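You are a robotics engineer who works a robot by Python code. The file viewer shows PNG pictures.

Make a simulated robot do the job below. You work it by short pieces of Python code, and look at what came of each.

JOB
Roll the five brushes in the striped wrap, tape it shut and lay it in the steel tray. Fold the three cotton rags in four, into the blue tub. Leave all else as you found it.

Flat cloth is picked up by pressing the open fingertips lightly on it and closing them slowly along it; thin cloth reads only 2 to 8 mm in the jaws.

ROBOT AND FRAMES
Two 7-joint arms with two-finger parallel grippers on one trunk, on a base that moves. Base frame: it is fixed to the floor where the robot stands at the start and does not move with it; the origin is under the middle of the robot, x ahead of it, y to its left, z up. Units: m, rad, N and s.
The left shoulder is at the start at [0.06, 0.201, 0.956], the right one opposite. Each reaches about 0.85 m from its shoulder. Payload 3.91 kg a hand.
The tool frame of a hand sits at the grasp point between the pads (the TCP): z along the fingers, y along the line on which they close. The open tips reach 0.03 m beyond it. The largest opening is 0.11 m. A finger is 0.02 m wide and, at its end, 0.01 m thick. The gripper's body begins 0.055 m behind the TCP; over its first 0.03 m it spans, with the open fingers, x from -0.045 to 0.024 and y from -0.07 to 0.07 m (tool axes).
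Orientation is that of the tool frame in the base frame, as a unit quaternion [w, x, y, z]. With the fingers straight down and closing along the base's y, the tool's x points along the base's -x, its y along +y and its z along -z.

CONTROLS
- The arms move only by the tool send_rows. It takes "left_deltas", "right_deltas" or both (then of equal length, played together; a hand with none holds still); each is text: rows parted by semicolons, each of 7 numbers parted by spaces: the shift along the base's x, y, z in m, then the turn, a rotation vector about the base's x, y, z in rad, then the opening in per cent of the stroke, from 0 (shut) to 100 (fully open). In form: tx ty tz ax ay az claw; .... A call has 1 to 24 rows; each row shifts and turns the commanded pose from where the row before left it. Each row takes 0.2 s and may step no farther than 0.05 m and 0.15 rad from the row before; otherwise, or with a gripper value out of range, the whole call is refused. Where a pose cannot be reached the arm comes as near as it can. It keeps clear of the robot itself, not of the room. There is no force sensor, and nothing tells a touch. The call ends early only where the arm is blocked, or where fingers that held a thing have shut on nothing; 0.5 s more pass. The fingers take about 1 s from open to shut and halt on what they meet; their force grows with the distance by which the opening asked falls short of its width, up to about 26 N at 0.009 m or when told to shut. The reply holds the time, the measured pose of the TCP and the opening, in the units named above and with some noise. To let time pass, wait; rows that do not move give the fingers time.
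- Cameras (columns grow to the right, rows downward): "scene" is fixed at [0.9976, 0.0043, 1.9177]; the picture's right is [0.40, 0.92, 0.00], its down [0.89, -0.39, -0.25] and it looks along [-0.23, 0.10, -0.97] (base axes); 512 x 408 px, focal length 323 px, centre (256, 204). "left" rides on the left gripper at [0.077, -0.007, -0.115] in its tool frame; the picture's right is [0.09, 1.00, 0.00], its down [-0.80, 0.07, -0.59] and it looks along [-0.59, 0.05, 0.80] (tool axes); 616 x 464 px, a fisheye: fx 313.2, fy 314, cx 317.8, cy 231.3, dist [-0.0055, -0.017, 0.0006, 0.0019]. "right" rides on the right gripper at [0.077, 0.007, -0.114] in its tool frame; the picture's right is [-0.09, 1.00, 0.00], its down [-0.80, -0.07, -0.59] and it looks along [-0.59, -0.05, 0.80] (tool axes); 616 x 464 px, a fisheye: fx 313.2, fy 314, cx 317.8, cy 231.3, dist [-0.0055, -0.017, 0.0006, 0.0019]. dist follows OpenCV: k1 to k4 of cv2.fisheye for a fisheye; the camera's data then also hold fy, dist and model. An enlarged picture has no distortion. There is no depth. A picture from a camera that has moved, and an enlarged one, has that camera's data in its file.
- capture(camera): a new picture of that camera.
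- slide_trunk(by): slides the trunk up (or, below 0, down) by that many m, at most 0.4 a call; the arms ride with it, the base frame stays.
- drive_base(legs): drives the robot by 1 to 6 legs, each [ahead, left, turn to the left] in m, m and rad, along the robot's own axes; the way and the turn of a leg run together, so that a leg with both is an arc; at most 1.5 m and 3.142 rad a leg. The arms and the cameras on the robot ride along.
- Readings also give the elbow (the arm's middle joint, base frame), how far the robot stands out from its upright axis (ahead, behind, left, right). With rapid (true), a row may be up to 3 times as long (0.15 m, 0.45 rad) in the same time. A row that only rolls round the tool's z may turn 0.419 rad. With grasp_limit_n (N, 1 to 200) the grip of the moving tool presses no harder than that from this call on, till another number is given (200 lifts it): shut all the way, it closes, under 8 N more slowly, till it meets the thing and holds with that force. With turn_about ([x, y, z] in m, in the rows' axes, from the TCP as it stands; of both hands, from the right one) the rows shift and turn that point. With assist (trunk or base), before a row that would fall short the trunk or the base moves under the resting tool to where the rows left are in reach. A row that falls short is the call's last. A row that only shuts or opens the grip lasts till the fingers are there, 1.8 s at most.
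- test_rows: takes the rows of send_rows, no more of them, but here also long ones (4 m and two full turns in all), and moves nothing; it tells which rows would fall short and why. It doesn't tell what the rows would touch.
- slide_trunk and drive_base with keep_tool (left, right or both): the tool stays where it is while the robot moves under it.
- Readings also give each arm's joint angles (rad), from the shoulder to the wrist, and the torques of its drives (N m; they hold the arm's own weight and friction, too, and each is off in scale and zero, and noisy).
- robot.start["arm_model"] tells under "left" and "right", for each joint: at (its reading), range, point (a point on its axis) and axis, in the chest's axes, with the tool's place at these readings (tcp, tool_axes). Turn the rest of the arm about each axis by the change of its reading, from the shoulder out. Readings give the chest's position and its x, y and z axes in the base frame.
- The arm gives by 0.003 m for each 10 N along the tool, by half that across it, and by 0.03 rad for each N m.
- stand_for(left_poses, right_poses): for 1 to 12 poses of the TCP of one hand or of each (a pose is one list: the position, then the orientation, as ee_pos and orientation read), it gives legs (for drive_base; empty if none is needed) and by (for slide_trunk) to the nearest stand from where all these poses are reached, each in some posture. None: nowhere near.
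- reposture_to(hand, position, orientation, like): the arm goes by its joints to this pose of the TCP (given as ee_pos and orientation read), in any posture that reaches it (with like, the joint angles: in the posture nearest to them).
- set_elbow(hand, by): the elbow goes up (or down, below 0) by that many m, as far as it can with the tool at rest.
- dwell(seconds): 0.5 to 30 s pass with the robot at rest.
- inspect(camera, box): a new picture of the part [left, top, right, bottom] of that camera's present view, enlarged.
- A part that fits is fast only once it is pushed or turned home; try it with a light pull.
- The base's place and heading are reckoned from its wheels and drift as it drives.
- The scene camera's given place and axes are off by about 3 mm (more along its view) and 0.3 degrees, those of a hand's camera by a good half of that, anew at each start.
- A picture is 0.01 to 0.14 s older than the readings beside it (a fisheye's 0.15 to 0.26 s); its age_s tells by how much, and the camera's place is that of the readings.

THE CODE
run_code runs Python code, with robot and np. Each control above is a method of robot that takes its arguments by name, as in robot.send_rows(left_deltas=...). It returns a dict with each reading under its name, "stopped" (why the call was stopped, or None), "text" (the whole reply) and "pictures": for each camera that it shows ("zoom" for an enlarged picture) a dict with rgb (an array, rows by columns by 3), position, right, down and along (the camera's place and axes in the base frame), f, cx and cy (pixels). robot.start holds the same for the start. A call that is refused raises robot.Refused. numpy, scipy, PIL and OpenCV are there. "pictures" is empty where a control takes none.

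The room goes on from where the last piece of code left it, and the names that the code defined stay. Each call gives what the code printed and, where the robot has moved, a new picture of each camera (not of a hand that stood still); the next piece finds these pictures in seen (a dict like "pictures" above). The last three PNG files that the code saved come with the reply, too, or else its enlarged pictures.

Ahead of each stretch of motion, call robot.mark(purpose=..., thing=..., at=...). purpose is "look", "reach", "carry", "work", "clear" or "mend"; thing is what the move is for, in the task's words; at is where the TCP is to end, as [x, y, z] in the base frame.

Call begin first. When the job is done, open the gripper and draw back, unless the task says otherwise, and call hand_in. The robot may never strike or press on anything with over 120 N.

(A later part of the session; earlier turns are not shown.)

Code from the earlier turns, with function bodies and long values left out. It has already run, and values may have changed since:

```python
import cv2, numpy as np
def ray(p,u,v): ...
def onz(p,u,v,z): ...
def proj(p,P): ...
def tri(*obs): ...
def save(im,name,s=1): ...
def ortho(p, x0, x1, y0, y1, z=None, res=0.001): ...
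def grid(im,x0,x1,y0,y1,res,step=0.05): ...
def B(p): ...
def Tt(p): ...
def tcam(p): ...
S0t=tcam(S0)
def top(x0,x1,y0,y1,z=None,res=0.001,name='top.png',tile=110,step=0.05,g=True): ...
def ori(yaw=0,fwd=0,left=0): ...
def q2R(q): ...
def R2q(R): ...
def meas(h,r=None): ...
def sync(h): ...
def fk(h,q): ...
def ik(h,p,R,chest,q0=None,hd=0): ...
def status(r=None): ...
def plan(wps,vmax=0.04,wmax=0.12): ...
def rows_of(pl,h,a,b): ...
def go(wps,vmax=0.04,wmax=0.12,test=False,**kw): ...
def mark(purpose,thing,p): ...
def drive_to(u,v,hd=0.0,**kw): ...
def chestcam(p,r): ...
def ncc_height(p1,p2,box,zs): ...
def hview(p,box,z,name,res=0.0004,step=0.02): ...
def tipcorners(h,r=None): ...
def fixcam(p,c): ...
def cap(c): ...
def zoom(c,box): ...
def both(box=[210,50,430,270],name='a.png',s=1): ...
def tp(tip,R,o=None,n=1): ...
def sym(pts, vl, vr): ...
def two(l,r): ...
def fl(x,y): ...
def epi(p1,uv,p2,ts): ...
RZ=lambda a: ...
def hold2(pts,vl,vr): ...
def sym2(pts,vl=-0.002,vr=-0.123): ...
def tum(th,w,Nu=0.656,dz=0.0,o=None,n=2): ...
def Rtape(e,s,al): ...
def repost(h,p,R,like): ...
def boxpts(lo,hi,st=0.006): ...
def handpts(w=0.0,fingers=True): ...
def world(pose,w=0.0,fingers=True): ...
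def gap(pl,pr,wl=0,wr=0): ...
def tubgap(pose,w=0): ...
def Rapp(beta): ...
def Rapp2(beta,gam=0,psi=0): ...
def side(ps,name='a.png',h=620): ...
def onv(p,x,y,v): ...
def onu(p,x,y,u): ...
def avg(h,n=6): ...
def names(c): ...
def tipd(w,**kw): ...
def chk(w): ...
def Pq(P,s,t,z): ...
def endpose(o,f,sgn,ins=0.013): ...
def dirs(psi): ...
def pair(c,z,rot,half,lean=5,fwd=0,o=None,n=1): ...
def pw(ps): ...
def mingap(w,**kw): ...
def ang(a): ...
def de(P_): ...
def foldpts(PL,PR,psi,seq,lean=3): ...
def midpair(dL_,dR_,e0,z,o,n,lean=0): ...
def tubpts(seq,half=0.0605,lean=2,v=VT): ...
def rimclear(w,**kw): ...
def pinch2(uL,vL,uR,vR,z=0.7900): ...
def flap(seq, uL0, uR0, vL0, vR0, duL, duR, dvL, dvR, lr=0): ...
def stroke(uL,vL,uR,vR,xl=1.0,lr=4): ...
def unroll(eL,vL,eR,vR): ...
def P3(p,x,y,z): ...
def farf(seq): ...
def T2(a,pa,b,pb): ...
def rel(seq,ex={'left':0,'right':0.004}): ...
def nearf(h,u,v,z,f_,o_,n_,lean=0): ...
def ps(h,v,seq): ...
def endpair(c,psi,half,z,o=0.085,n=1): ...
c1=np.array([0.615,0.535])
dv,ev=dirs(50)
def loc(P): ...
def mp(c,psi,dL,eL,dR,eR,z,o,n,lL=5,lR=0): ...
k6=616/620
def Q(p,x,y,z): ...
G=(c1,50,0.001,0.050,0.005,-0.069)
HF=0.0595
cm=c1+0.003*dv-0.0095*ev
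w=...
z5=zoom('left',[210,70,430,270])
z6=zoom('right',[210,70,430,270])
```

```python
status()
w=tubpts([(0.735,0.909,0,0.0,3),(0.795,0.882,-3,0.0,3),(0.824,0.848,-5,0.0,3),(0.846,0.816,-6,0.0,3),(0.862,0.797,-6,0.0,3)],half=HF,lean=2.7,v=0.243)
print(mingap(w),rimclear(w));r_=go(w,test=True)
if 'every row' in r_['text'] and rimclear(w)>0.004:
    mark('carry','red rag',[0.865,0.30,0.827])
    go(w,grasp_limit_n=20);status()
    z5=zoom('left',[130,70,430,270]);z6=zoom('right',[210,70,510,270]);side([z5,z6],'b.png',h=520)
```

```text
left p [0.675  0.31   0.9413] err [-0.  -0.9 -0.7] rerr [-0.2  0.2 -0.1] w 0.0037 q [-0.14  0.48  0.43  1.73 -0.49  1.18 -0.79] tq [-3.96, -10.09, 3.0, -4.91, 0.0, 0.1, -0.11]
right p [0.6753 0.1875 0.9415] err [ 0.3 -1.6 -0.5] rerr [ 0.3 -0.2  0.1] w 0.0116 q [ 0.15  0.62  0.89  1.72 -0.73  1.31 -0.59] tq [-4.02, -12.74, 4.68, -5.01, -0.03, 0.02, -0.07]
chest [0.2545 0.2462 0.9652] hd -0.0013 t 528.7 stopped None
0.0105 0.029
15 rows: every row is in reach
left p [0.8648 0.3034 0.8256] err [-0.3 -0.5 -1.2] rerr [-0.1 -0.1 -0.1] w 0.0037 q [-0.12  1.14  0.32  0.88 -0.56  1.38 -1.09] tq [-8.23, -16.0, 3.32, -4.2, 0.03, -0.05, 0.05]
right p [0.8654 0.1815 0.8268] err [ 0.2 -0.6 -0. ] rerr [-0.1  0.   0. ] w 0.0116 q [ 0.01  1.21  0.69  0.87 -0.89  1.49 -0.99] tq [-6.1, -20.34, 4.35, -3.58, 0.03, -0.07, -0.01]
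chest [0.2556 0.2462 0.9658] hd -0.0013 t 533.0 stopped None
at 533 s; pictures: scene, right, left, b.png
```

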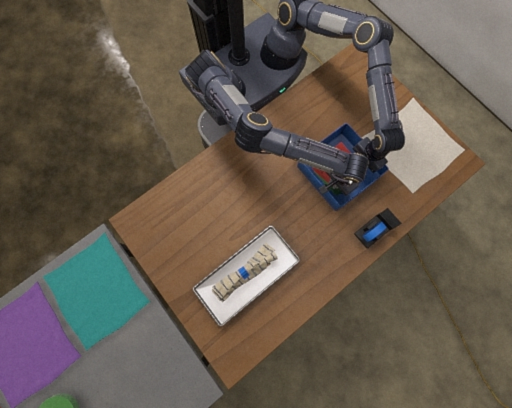

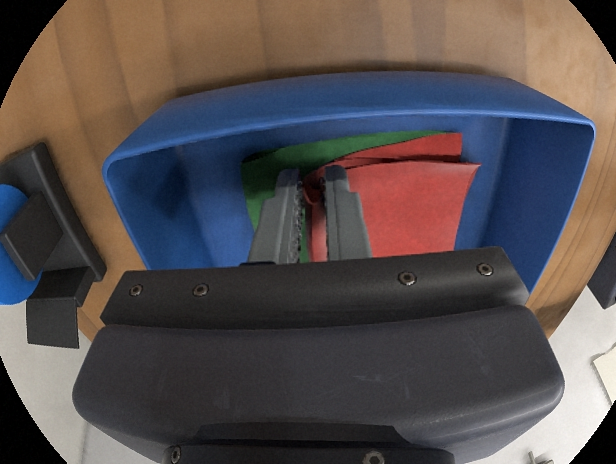

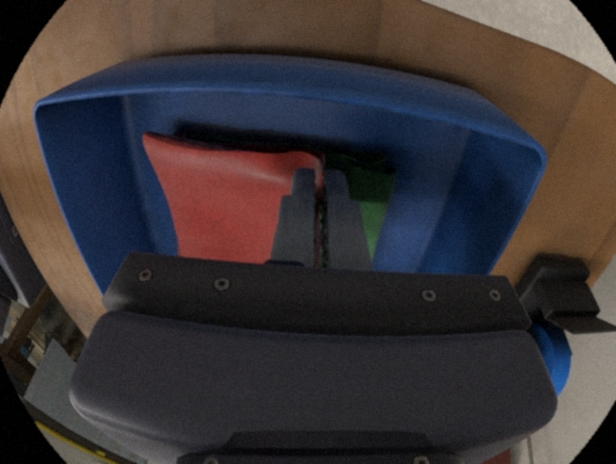

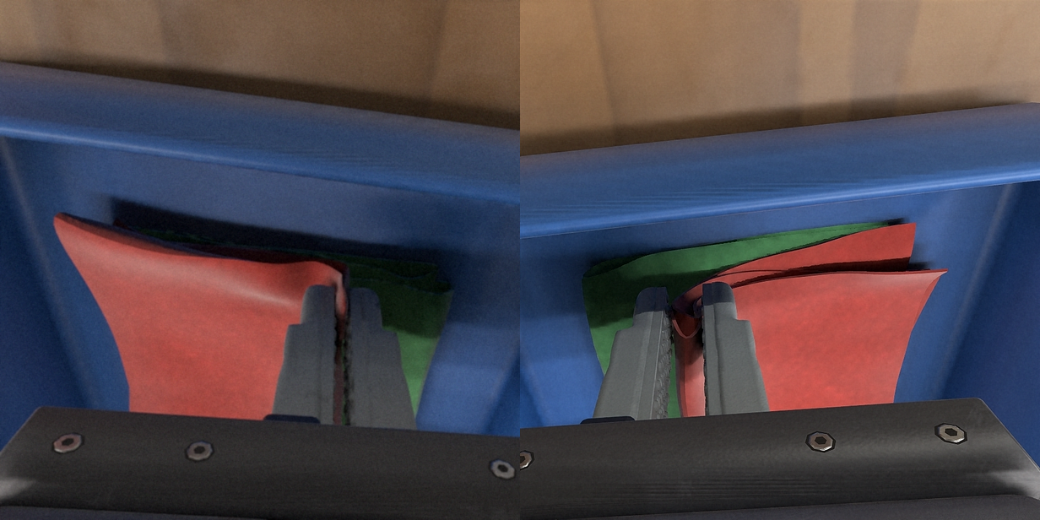

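```python
w=tubpts([(0.870,0.797,-6,0.024,3),(0.882,0.804,-4,0.024,2),(0.898,0.808,-1,0.024,2),(0.897,0.84,0,0.024,2),(0.86,0.89,0,0.024,2)],half=HF,lean=2.7,v=0.243)
print(mingap(w),rimclear(w));r_=go(w,test=True)
if 'every row' in r_['text'] and rimclear(w)>0.004:
    mark('clear','red rag',[0.86,0.30,0.92])
    go(w);status()
    z5=zoom('left',[130,50,430,270]);z6=zoom('right',[210,50,510,270]);side([z5,z6],'b.png',h=520)
    top(0.74,1.12,0.36,0.74,res=0.0005,name='c.png')
```

```text
0.0105 0.013
11 rows: every row is in reach
left p [0.86   0.3039 0.9194] err [-0.  -0.1 -0.6] rerr [-0.1  0.1 -0.2] w 0.0241 q [-0.16  0.97  0.37  0.92 -0.58  1.44 -1.05] tq [-7.48, -14.33, 3.33, -4.53, -0.02, -0.07, -0.02]
right p [0.8604 0.1815 0.9195] err [ 0.4 -0.6 -0.5] rerr [-0.1 -0.   0.2] w 0.0235 q [-0.02  1.04  0.74  0.92 -0.89  1.53 -0.95] tq [-5.9, -19.57, 4.79, -3.95, 0.13, -0.06, 0.0]
chest [0.2554 0.2463 0.9662] hd -0.0013 t 536.1 stopped None
at 536 s; pictures: scene, right, left, b.png, c.png
```

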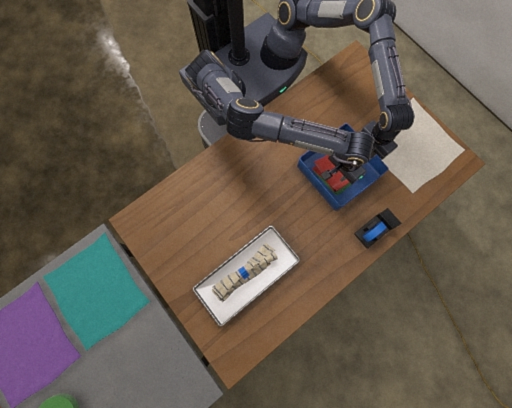

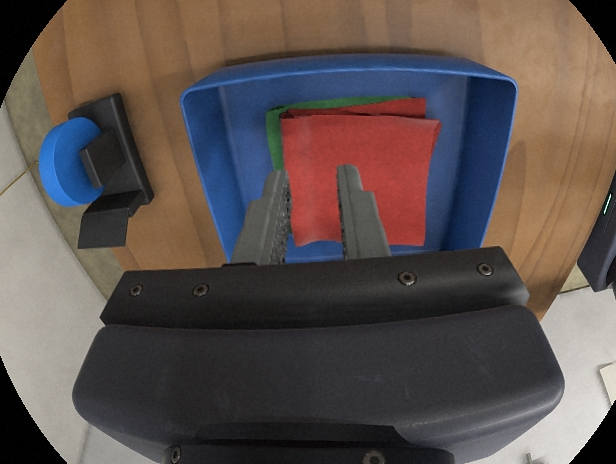

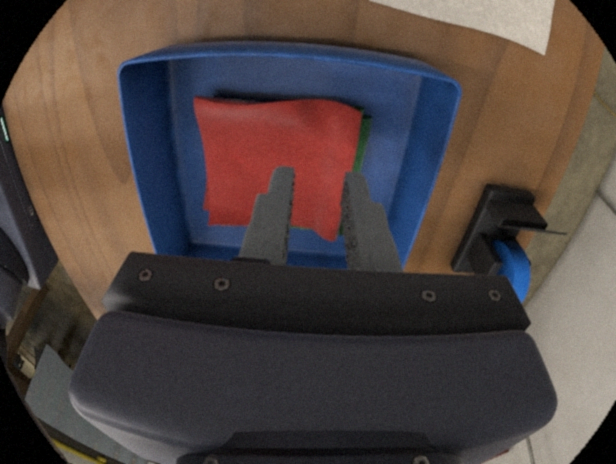

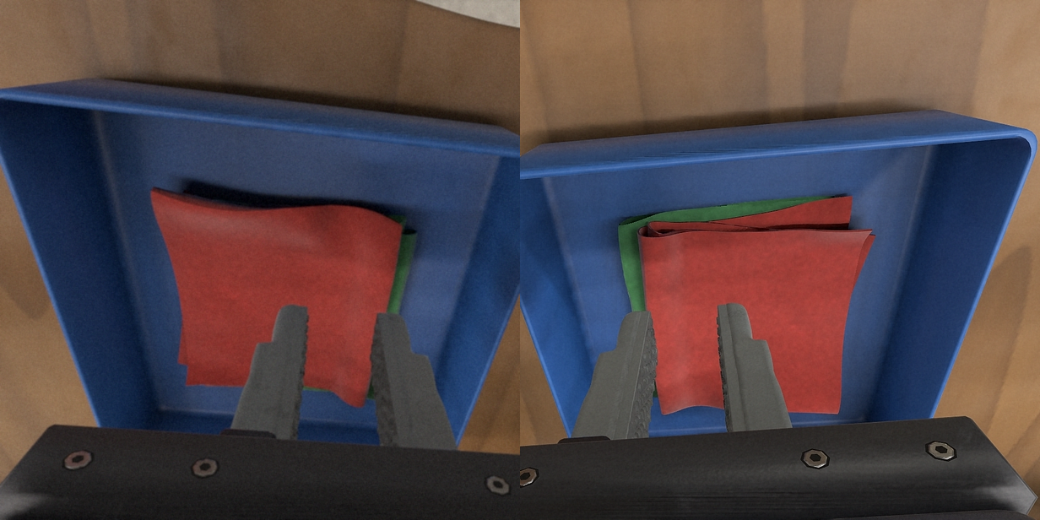

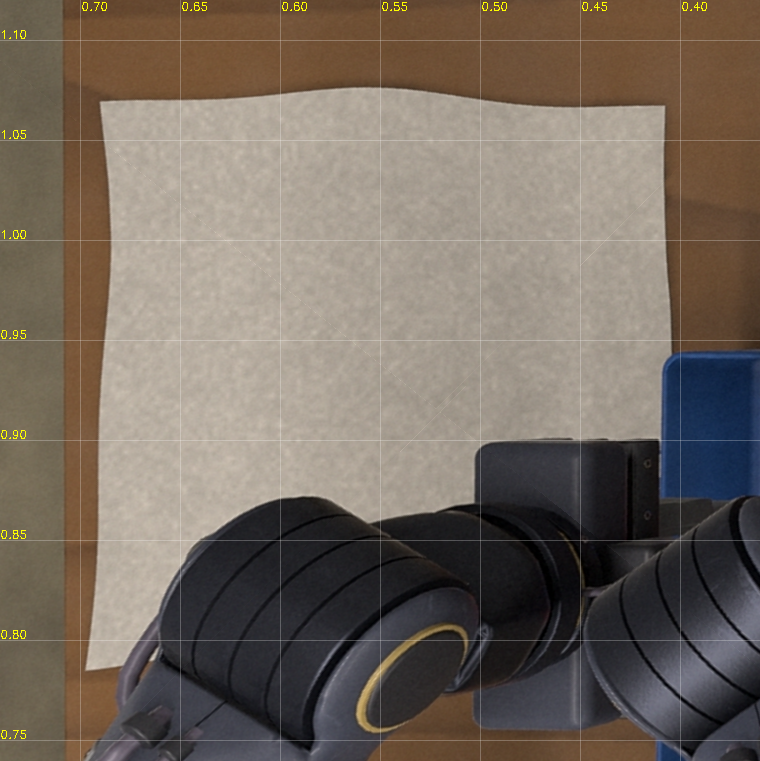

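```python
def LR(uL,vL,uR,vR,z,o,n,zl=None,lean=0): return (tp((uL,vL,z if zl is None else zl),ori(-90,0,-lean),o,n),tp((uR,vR,z),ori(90,0,lean),o,n))
w=pw([LR(0.83,0.45,0.80,0.29,0.89,0.018,3,lean=2),LR(0.815,0.62,0.775,0.395,0.865,0.014,3,0.84),LR(0.812,0.670,0.800,0.426,0.79,0.014,3),LR(0.812,0.672,0.806,0.428,0.7605,0.014,3),LR(0.812,0.672,0.806,0.428,0.7605,0.014,1)])
print(mingap(w),rimclear(w));chk(w);r_=go(w,test=True)
```

```text
0.0106 0.0292
left [ 0.53  0.85  0.29  1.14 -0.61  1.12 -1.66] 0.0
right [-0.48  1.52  0.66  0.57 -0.95  1.44 -0.67] 0.0
17 rows: every row is in reach
at 536 s; pictures: scene
```

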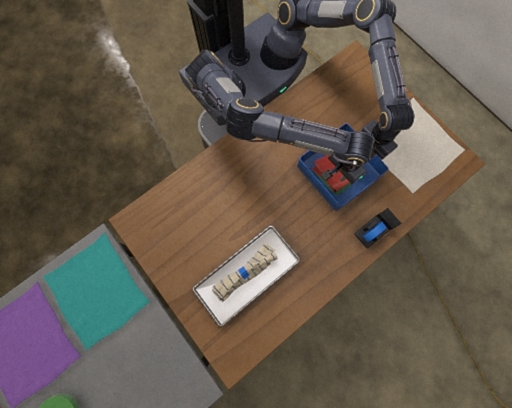

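```python
mark('reach','white rag: near corners',[0.812,0.672,0.7905])
go(w);status()
z5=zoom('left',[240,100,400,260]);z6=zoom('right',[240,100,400,260]);side([z5,z6],'b.png',h=520)
```

```text
left p [0.8117 0.6728 0.7917] err [-0.3  0.8  1.2] rerr [-0.2  0.   0. ] w 0.0119 q [ 0.54  0.84  0.29  1.15 -0.61  1.12 -1.66] tq [-4.96, -11.85, 2.03, -3.23, -0.07, -0.21, -0.03]
right p [0.8061 0.4287 0.7918] err [0.1 0.7 1.3] rerr [ 0.1 -0.1  0. ] w 0.0116 q [-0.49  1.51  0.62  0.57 -0.92  1.44 -0.68] tq [-5.15, -18.9, 2.5, -3.97, -0.16, -0.18, -0.07]
chest [0.2543 0.2475 0.9664] hd -0.0013 t 540.1 stopped None
at 540 s; pictures: scene, right, left, b.png
```

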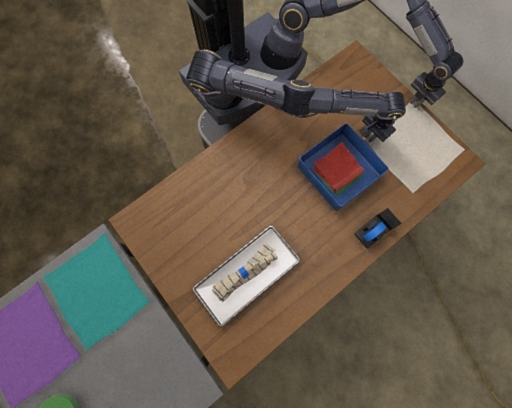

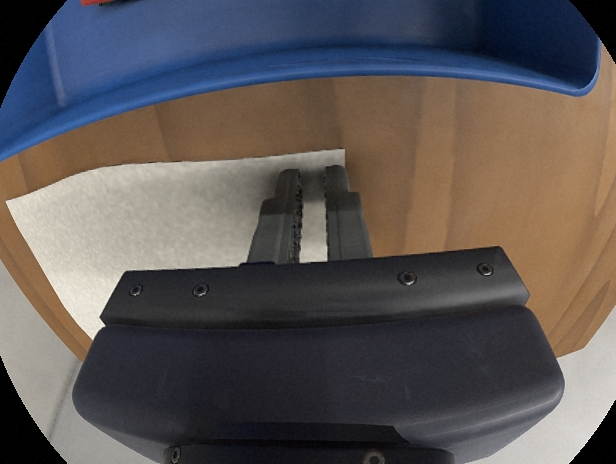

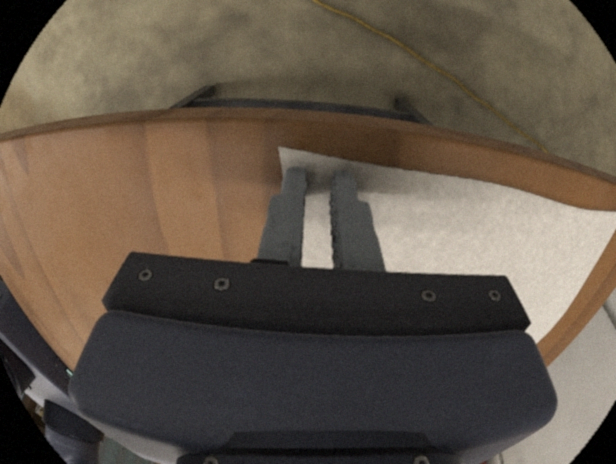

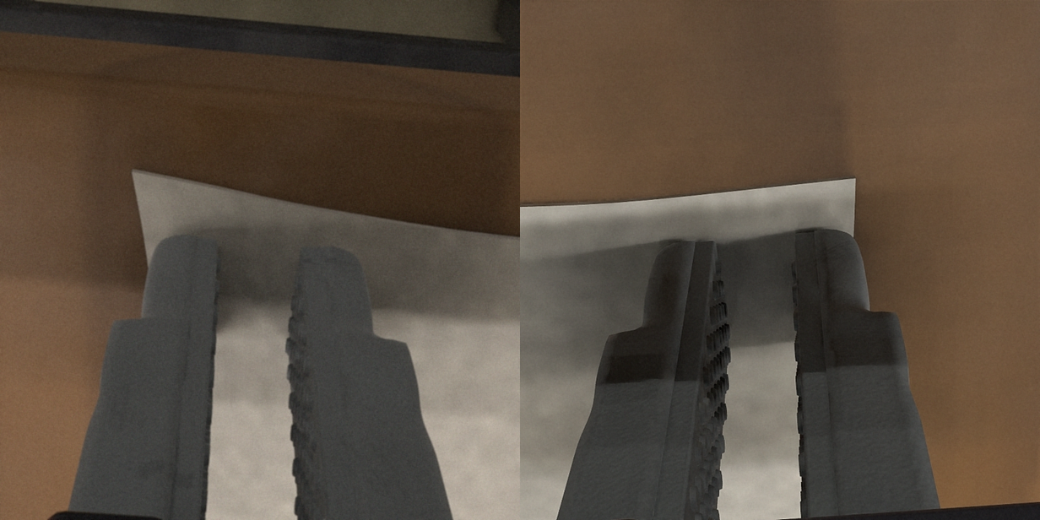

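```python
mark('work','white rag: slide within reach',[0.552,0.66,0.79])
w=pw([LR(0.80,0.672,0.794,0.428,0.760,None,2),LR(0.68,0.666,0.674,0.422,0.760,None,5),LR(0.552,0.660,0.546,0.416,0.760,None,7)])
go(w);status()
top(0.48,0.86,0.36,0.74,res=0.0005,name='c.png')
```

```text
left p [0.5529 0.6608 0.7917] err [0.9 0.8 1.7] rerr [ 0.2 -0.6 -0.2] w 0.0139 q [ 0.89  0.26  0.24  2.12 -0.59  0.62 -1.77] tq [-0.98, -7.19, -0.06, -1.21, -0.04, 0.35, 0.0]
right p [0.5468 0.4168 0.7917] err [0.8 0.8 1.7] rerr [ 0.1 -0.2  0.2] w 0.0143 q [-0.53  1.16  0.67  1.66 -0.98  1.07  0.13] tq [-3.93, -14.02, 4.47, -1.91, 0.34, -0.11, 0.0]
chest [0.2539 0.2473 0.9659] hd -0.0013 t 543.4 stopped None
at 543 s; pictures: scene, right, left, c.png
```

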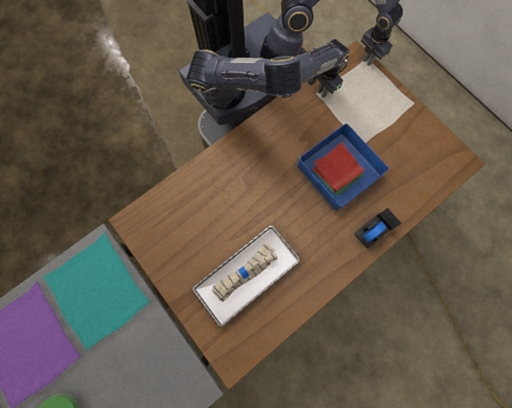

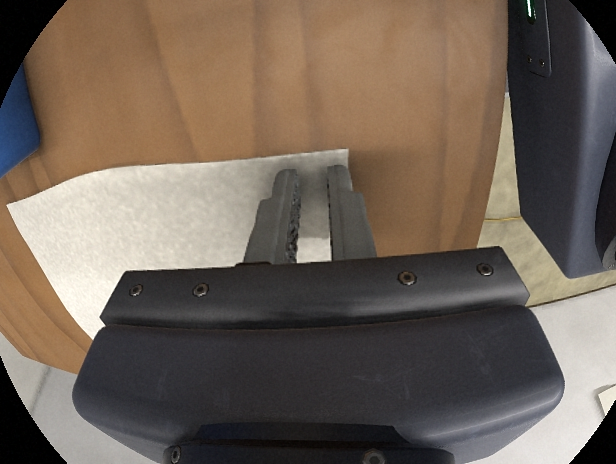

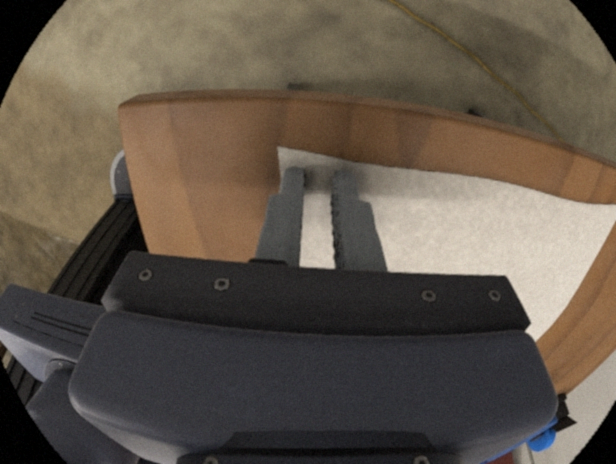

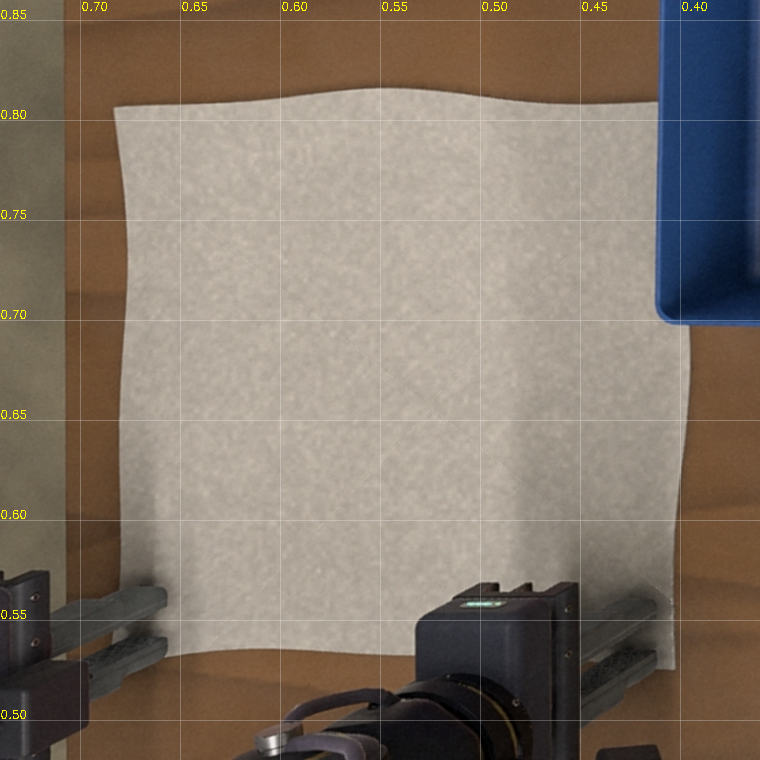

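```python
mark('reach','white rag: middle line',[0.672,0.665,0.808])
w=pw([LR(0.554,0.660,0.548,0.416,0.775,0.018,1),LR(0.61,0.663,0.607,0.41,0.792,0.045,2),LR(0.672,0.665,0.672,0.404,0.778,0.058,3)])
print(rimclear(w))
go(w);status()
pl_=cap('left');pr_=cap('right');side([pl_,pr_],'a.png',h=700)
```

```text
0.0255
left p [0.6712 0.6647 0.8077] err [-0.8 -0.3 -0.3] rerr [-0.3 -0.1 -0.2] w 0.0578 q [ 0.7   0.47  0.28  1.74 -0.58  0.87 -1.66] tq [-4.76, -11.87, 3.1, -3.46, 0.02, -0.06, 0.06]
right p [0.672  0.4043 0.8075] err [ 0.   0.3 -0.5] rerr [-0.1 -0.1  0.2] w 0.0578 q [-0.4   1.2   0.66  1.35 -0.94  1.22 -0.23] tq [-4.98, -17.77, 5.28, -3.73, 0.01, -0.04, -0.05]
chest [0.2546 0.2477 0.9655] hd -0.0013 t 545.6 stopped None
at 546 s; pictures: scene, right, left, a.png
```

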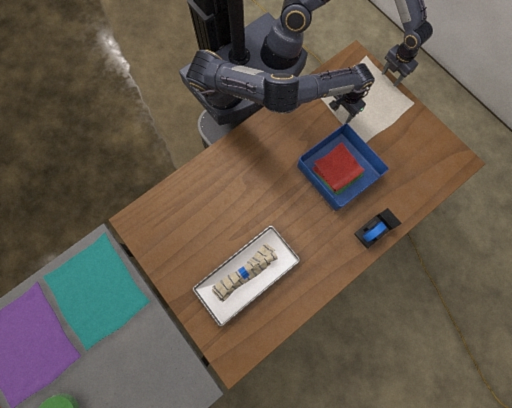

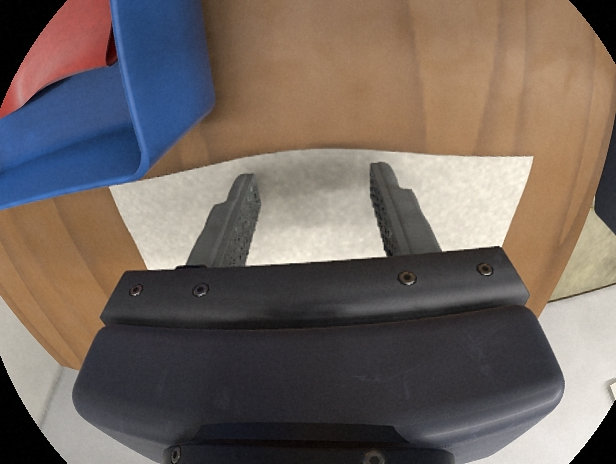

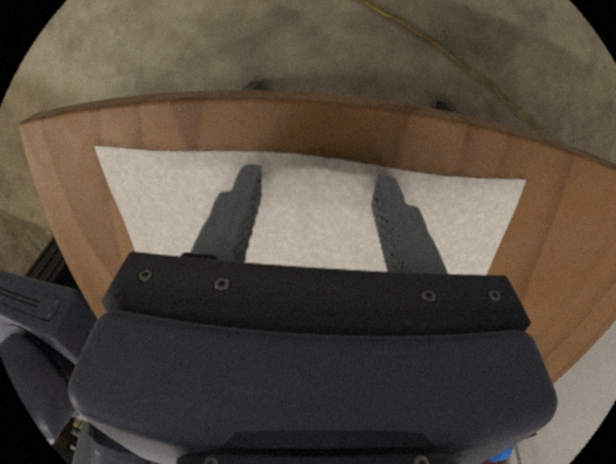

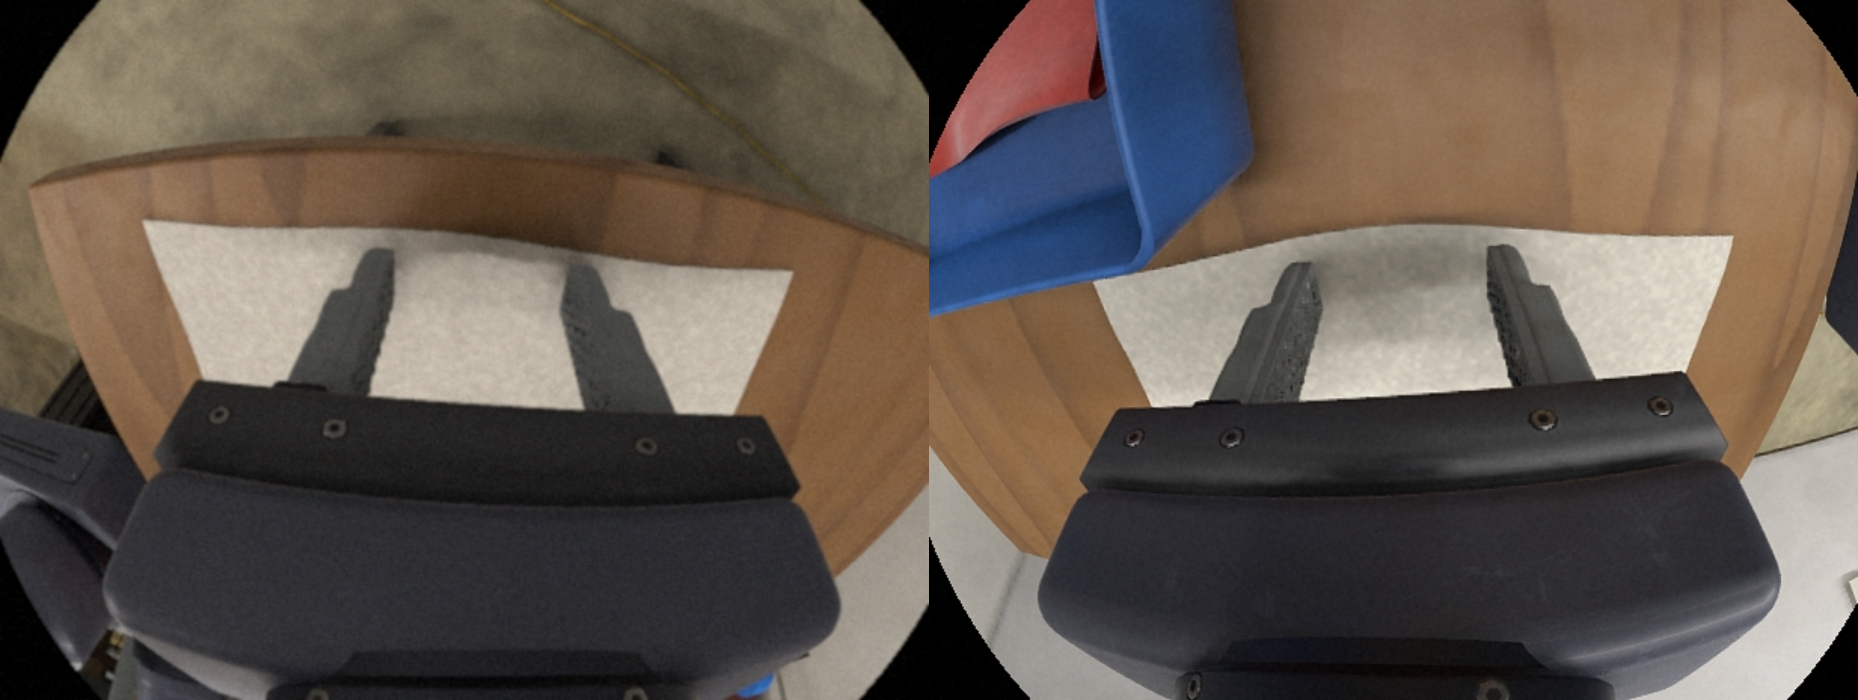

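```python
kk=464/700
def QQ(p,x,y): return onz(p,x*kk,y*kk,0.763)[:2].round(4)
print('L corners',QQ(pl_,143,220),QQ(pl_,794,271),'edge',[QQ(pl_,*q) for q in [(380,228),(480,237),(590,251)]],'sides',QQ(pl_,200,378),QQ(pl_,736,410))
print('R corners',QQ(pr_,1733-929,236),QQ(pr_,1094-929,282),'edge',[QQ(pr_,q[0]-929,q[1]) for q in [(1500,226),(1400,224),(1290,238)]],'sides',QQ(pr_,1688-929,370),QQ(pr_,1151-929,405))
```

```text
L corners [0.5262 0.6797] [0.809  0.6782] edge [array([0.6335, 0.6755]), array([0.6702, 0.6743]), array([0.7118, 0.6729])] sides [0.5345 0.5936] [0.8132 0.5951]
R corners [0.5309 0.3969] [0.8102 0.3956] edge [array([0.6357, 0.3923]), array([0.6717, 0.389 ]), array([0.7127, 0.3901])] sides [0.5362 0.4692] [0.8103 0.4692]
at 546 s; pictures: none, as the robot has not moved
```

```python
mark('work','white rag: pinch the middle line',[0.671,0.663,0.79])
w=pw([LR(0.671,0.663,0.672,0.402,0.7602,0.058,3),LR(0.671,0.663,0.672,0.402,0.7602,0.058,1),LR(0.671,0.663,0.672,0.402,0.7605,0.0,8)])
go(w,grasp_limit_n=15);status()
z5=zoom('left',[250,110,390,250]);z6=zoom('right',[250,110,390,250]);side([z5,z6],'b.png',h=620)
```

```text
left p [0.6709 0.6614 0.7918] err [-0.1 -1.6  1.3] rerr [-0.3 -0.4 -0.2] w 0.0037 q [ 0.72  0.51  0.3   1.76 -0.63  0.83 -1.63] tq [-2.87, -10.71, 1.22, -2.52, -0.25, -0.1, -0.03]
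right p [0.6716 0.4035 0.7918] err [-0.4  1.5  1.3] rerr [ 0.1  0.2 -0.1] w 0.0031 q [-0.39  1.24  0.66  1.35 -0.97  1.19 -0.22] tq [-4.2, -16.04, 3.81, -2.78, -0.07, 0.27, -0.03]
chest [0.2542 0.2474 0.9668] hd -0.0013 t 557.3 stopped None
at 557 s; pictures: scene, right, left, b.png
```

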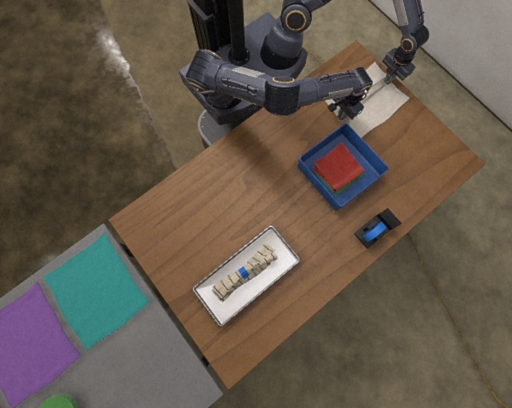

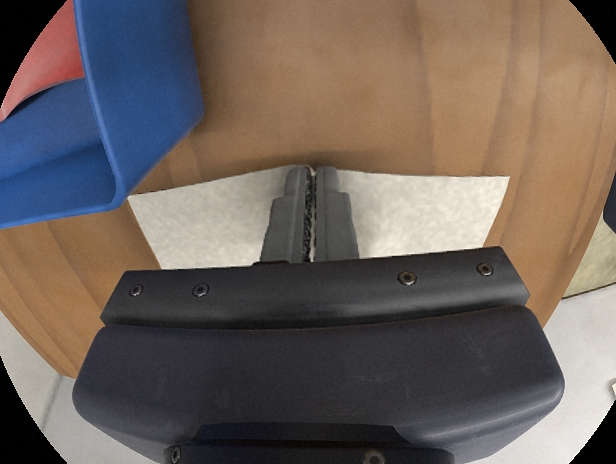

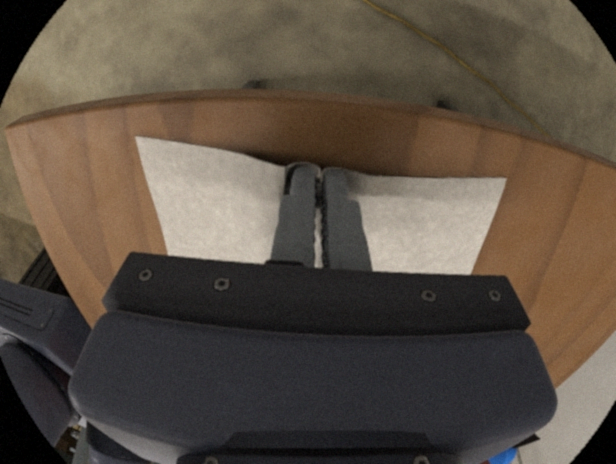

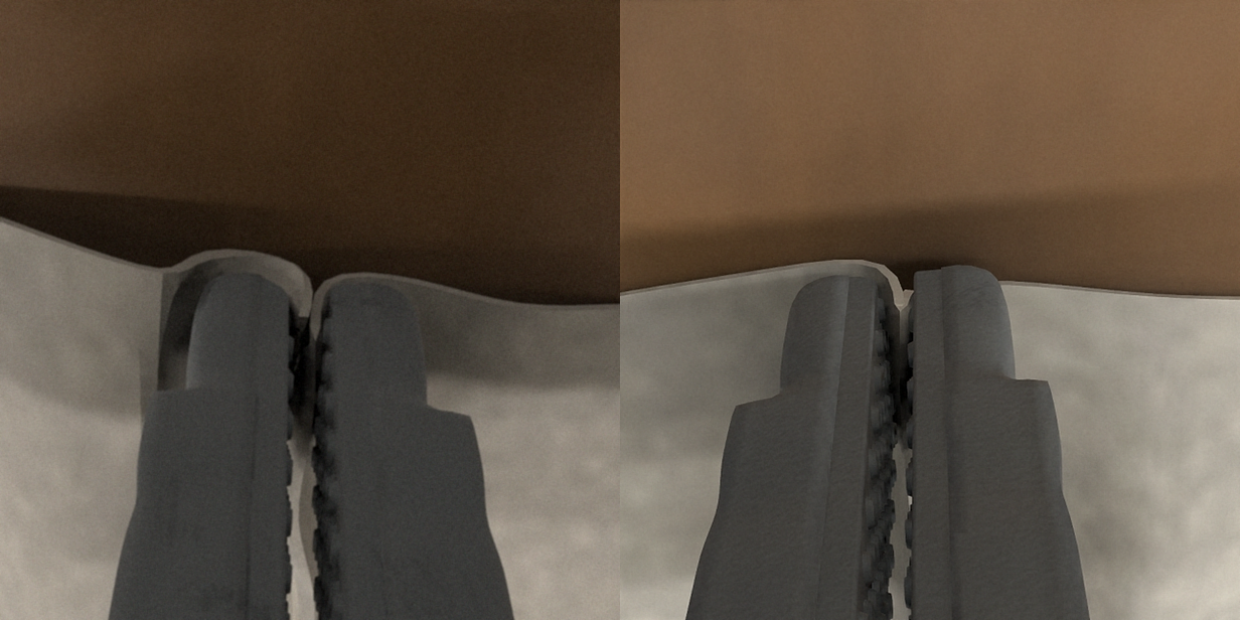

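```python
pl_=cap('left');pr_=cap('right')
def Q1(p,x,y): return onz(p,x,y,0.763)[:2].round(4)
print('L',Q1(pl_,136,137),Q1(pl_,506,178),'R',Q1(pr_,510,176),Q1(pr_,127,194))
top(0.52,0.82,0.36,0.74,res=0.0004,name='c.png')
```

```text
L [0.5719 0.6872] [0.7789 0.6798] R [0.5576 0.403 ] [0.7829 0.3939]
at 557 s; pictures: c.png
```

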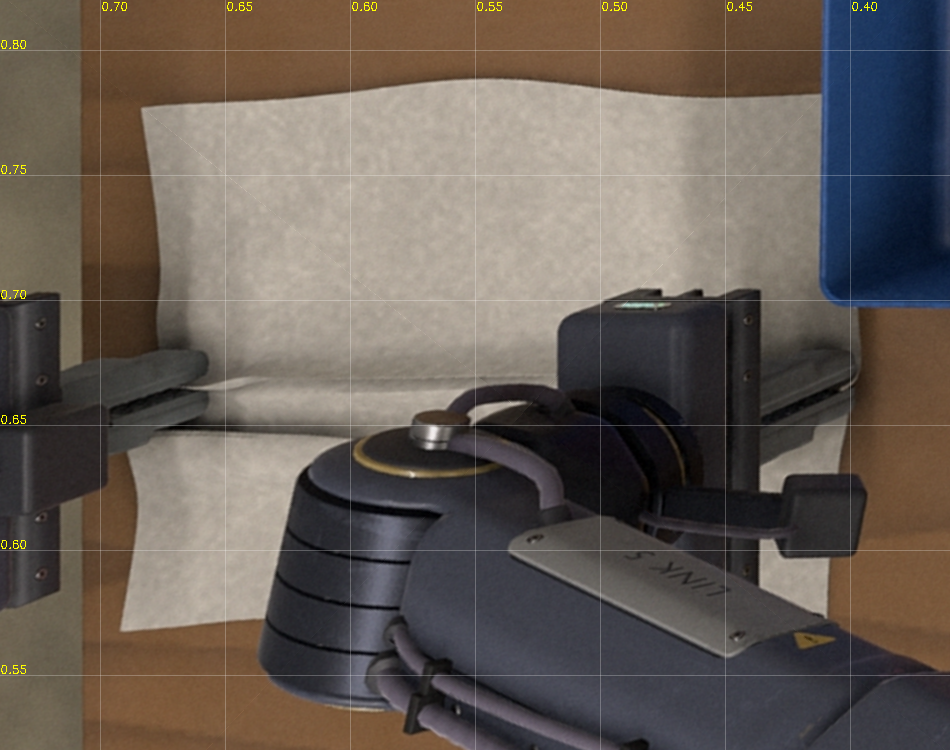

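```python
mark('work','white rag: first fold',[0.66,0.662,0.92])
w=pw([LR(0.671,0.6625,0.672,0.4025,0.775,0.0,2),LR(0.669,0.6625,0.670,0.4025,0.84,0.0,4),LR(0.66,0.6625,0.661,0.4025,0.892,0.0,4)])
go(w,grasp_limit_n=15);status()
z5=zoom('left',[220,60,420,260]);z6=zoom('right',[220,60,420,260]);side([z5,z6],'b.png',h=620)
c_=proj(S0t,np.array([0.66,0.53,0.83]))
s1=tcam(robot.inspect(camera='scene',box=[int(c_[0]-60),int(c_[1]-48),int(c_[0]+60),int(c_[1]+48)])['pictures']['zoom'])
side([s1],'c.png',h=800)
```

```text
left p [0.6601 0.6619 0.9215] err [ 0.1 -0.6 -0.5] rerr [-0.4 -0.3 -0.2] w 0.0034 q [ 0.72  0.25  0.38  1.67 -0.45  1.14 -1.76] tq [-3.65, -10.33, 2.33, -4.95, -0.33, -0.11, 0.08]
right p [0.6611 0.4032 0.922 ] err [0.1 0.7 0. ] rerr [ 0.   0.3 -0.1] w 0.0031 q [-0.44  1.05  0.76  1.27 -0.83  1.44 -0.27] tq [-4.46, -16.66, 4.61, -4.53, -0.12, 0.31, -0.07]
chest [0.2543 0.2476 0.9661] hd -0.0013 t 559.7 stopped None
at 561 s; pictures: scene, right, left, b.png, c.png
```

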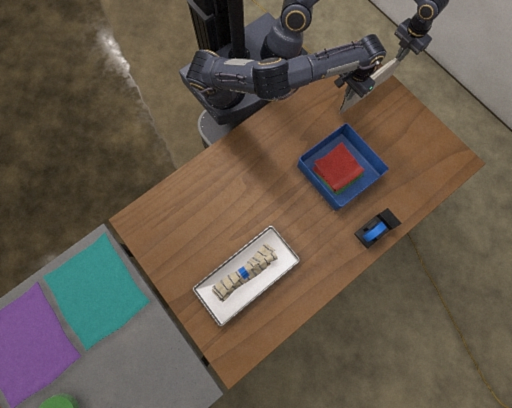

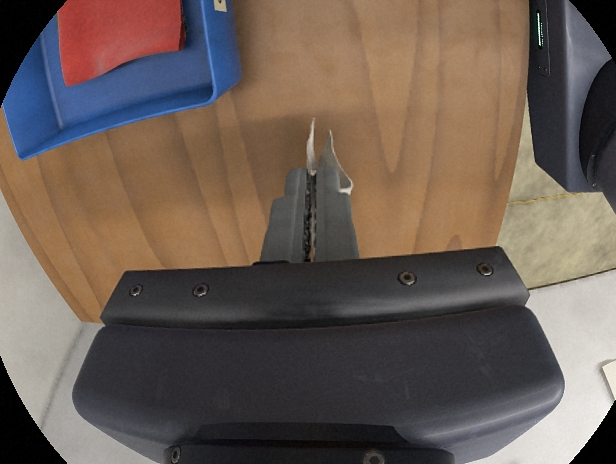

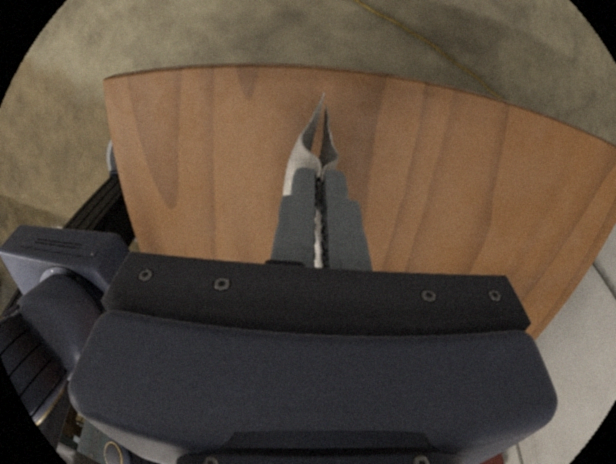

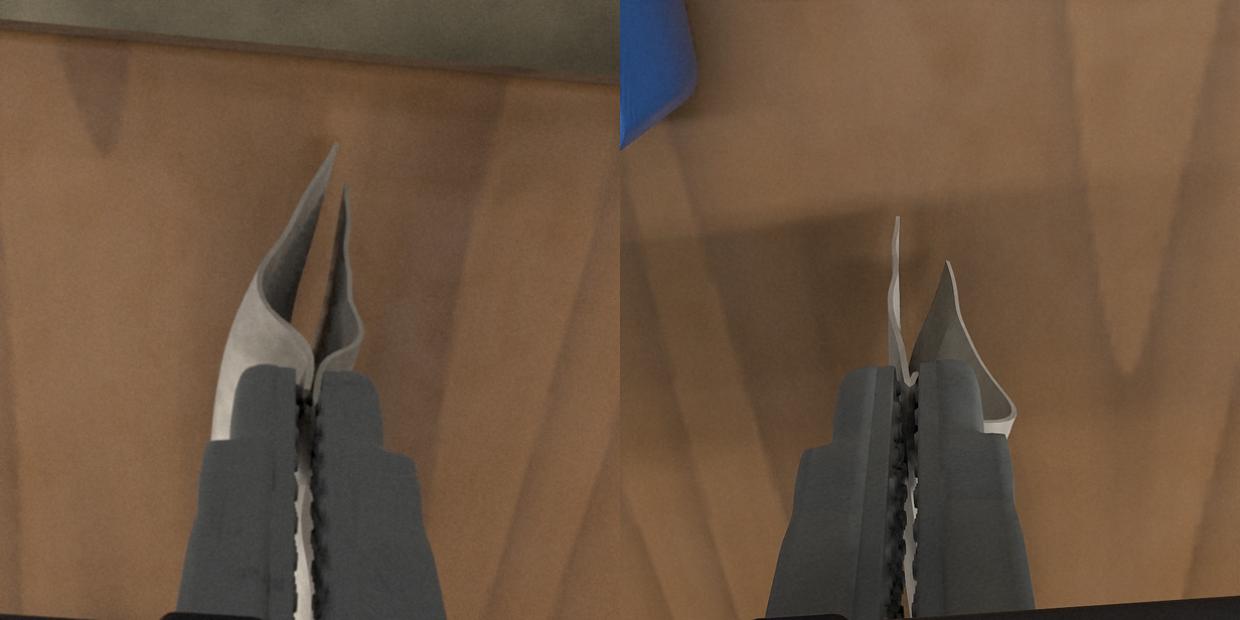

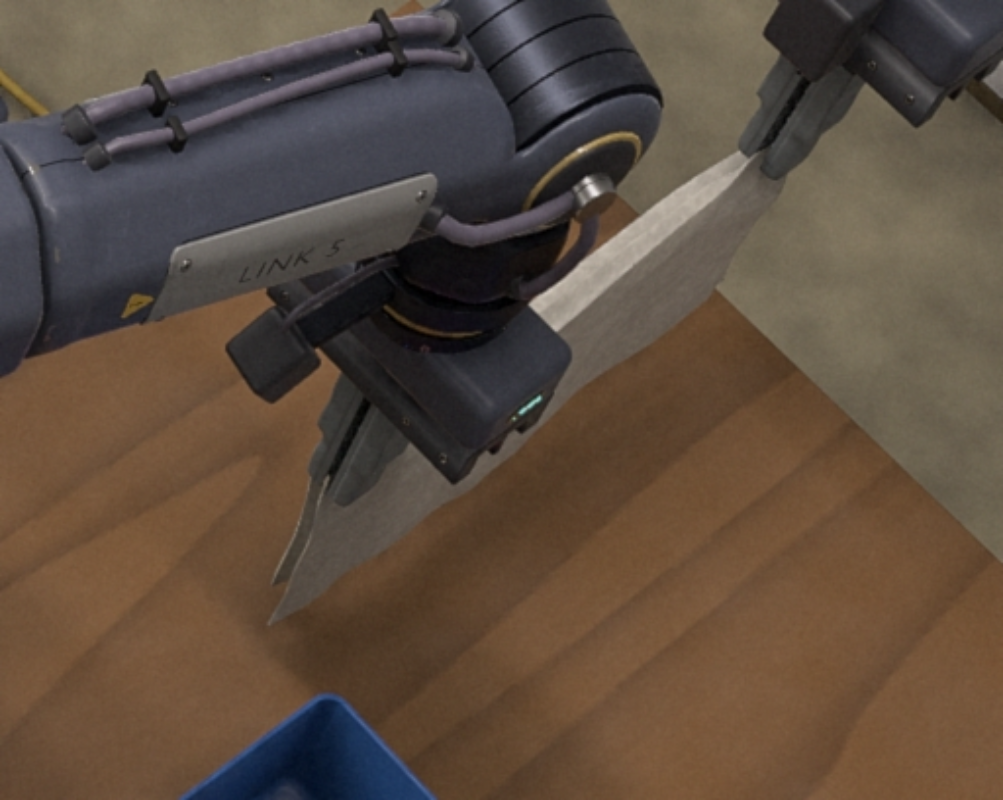

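```python
ks=408/800
print('R far',tri((s1,270*ks,625*ks),(z6,278*k6,217*k6)))
print('R near',tri((s1,275*ks,583*ks),(z6,328*k6,261*k6)))
print('L far',tri((s1,716*ks,290*ks),(z5,346*k6,184*k6)))
print('L near?',tri((s1,724*ks,283*ks),(z5,337*k6,143*k6)))
# lower edge in the hanging plane
def onu(p,x,y,u):
    o,d=ray(p,x,y); return (o+d*(u-o[0])/d[0]).round(3)
print([onu(s1,x*ks,y*ks,0.661) for x,y in [(270,625),(340,578),(450,500),(590,388),(716,290)]])
```

```text
R far (array([0.6645, 0.3932, 0.7919]), [0.0001, 0.0001])
R near (array([0.6516, 0.4049, 0.7991]), [0.0003, 0.0003])
L far (array([0.6686, 0.68  , 0.793 ]), [0.0025, 0.0025])
L near? (array([0.6661, 0.6895, 0.7882]), [0.0016, 0.0016])
[array([0.661, 0.401, 0.779]), array([0.661, 0.448, 0.77 ]), array([0.661, 0.523, 0.762]), array([0.661, 0.612, 0.77 ]), array([0.661, 0.695, 0.773])]
at 561 s; pictures: none, as the robot has not moved
```

```python
z7=zoom('left',[285,145,355,215]);z8=zoom('right',[285,145,355,215]);side([z7,z8],'a.png',h=800)
c_=proj(S0t,np.array([0.66,0.62,0.88]))
s2=tcam(robot.inspect(camera='scene',box=[int(c_[0]-25),int(c_[1]-20),int(c_[0]+25),int(c_[1]+20)])['pictures']['zoom'])
side([s2],'c.png',h=800)
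```

```text
at 561 s; pictures: a.png, c.png
```

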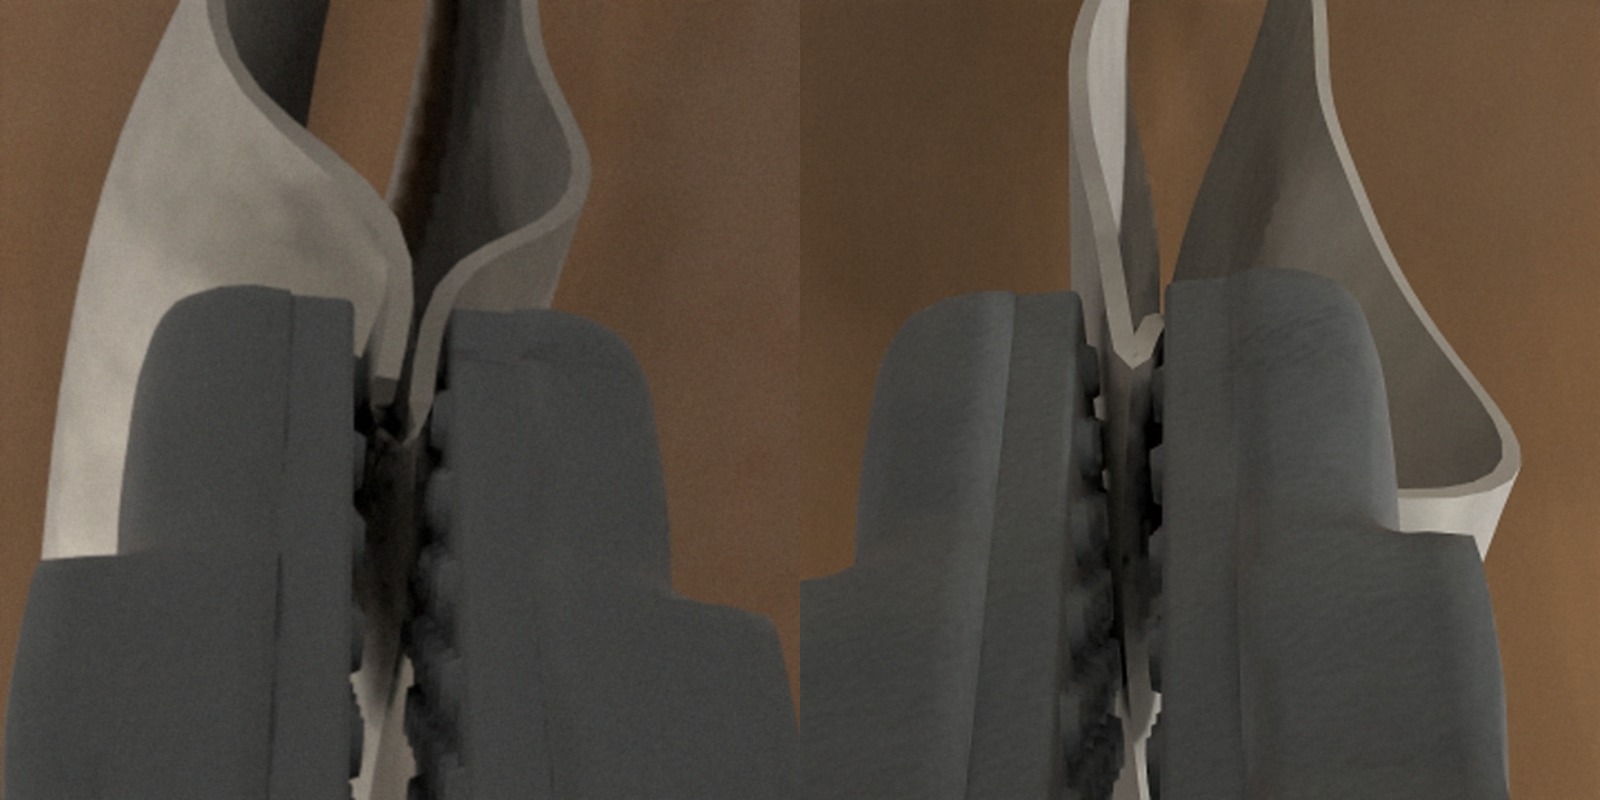

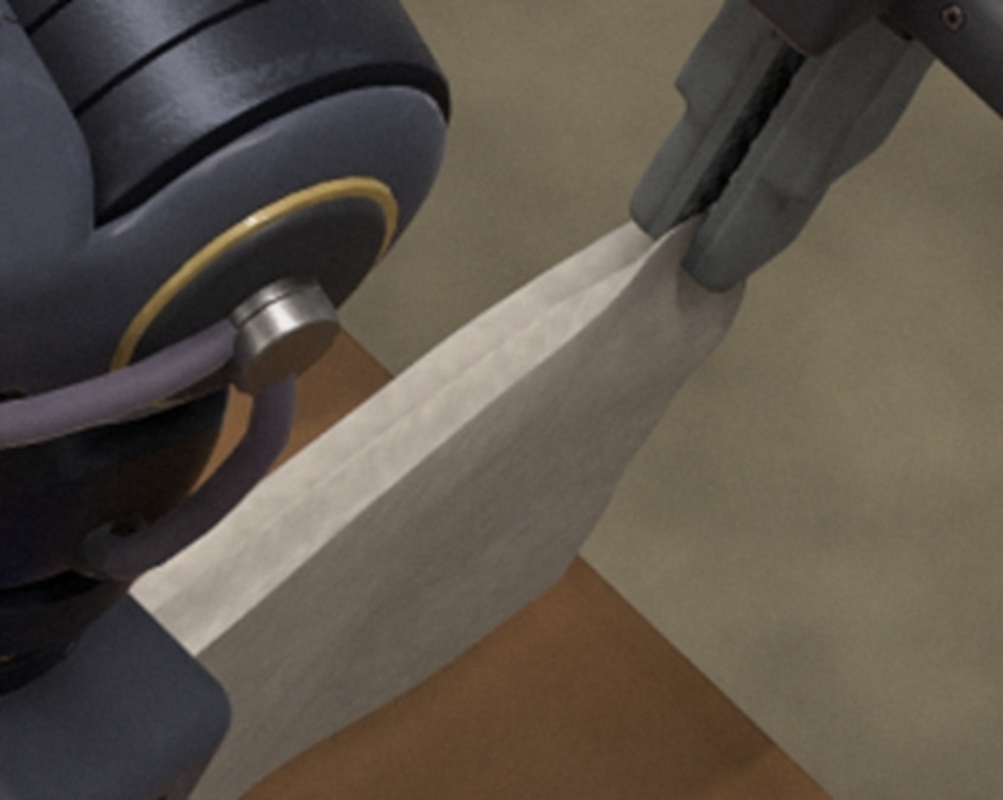

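```python
psiW=55;dW,eW=dirs(psiW);cW=np.array([0.635,0.52]);EW=cW-0.05*eW;HW=0.129
def lay(seq): return [pair(EW+s_*eW,z,psiW-90,HW,0,f_,o_,n_) for s_,z,f_,o_,n_ in seq]
w=pw([pair(np.array([0.60,0.555]),0.895,-20,HW,0,0,0.0,3)]+lay([(0.16,0.888,0,0.0,4),(0.125,0.868,0,0.0,3),(0.078,0.850,-3,0.0,3)]))
print(tipd(w));chk(w);r_=go(w,test=True)
if 'every row' in r_['text']:
    go(w,grasp_limit_n=15);status()
    z5=zoom('left',[170,60,400,260]);z6=zoom('right',[240,60,470,260]);side([z5,z6],'b.png',h=620)
```

```text
[0.26  0.258 0.256 0.258 0.258 0.258 0.258 0.258 0.258 0.258 0.258 0.258 0.258 0.258]
left [ 0.64  0.41  0.4   1.65 -0.6   1.13 -2.18] 0.0
right [-0.61  0.98  0.66  1.57 -0.7   1.17  0.58] 0.0
13 rows: every row is in reach
left p [0.687  0.6401 0.8794] err [-0.4 -0.7 -0.6] rerr [-0.1 -0.4  0. ] w 0.0034 q [ 0.65  0.39  0.41  1.66 -0.59  1.12 -2.18] tq [-4.13, -11.64, 3.43, -4.52, -0.1, -0.13, -0.05]
right p [0.5392 0.4297 0.8794] err [-0.1  0.2 -0.6] rerr [-0.2  0.   0. ] w 0.0027 q [-0.6   0.99  0.67  1.57 -0.71  1.18  0.59] tq [-3.32, -15.66, 4.53, -4.22, 0.15, 0.01, 0.03]
chest [0.2542 0.2477 0.9657] hd -0.0013 t 564.9 stopped None
at 565 s; pictures: scene, right, left, b.png
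```

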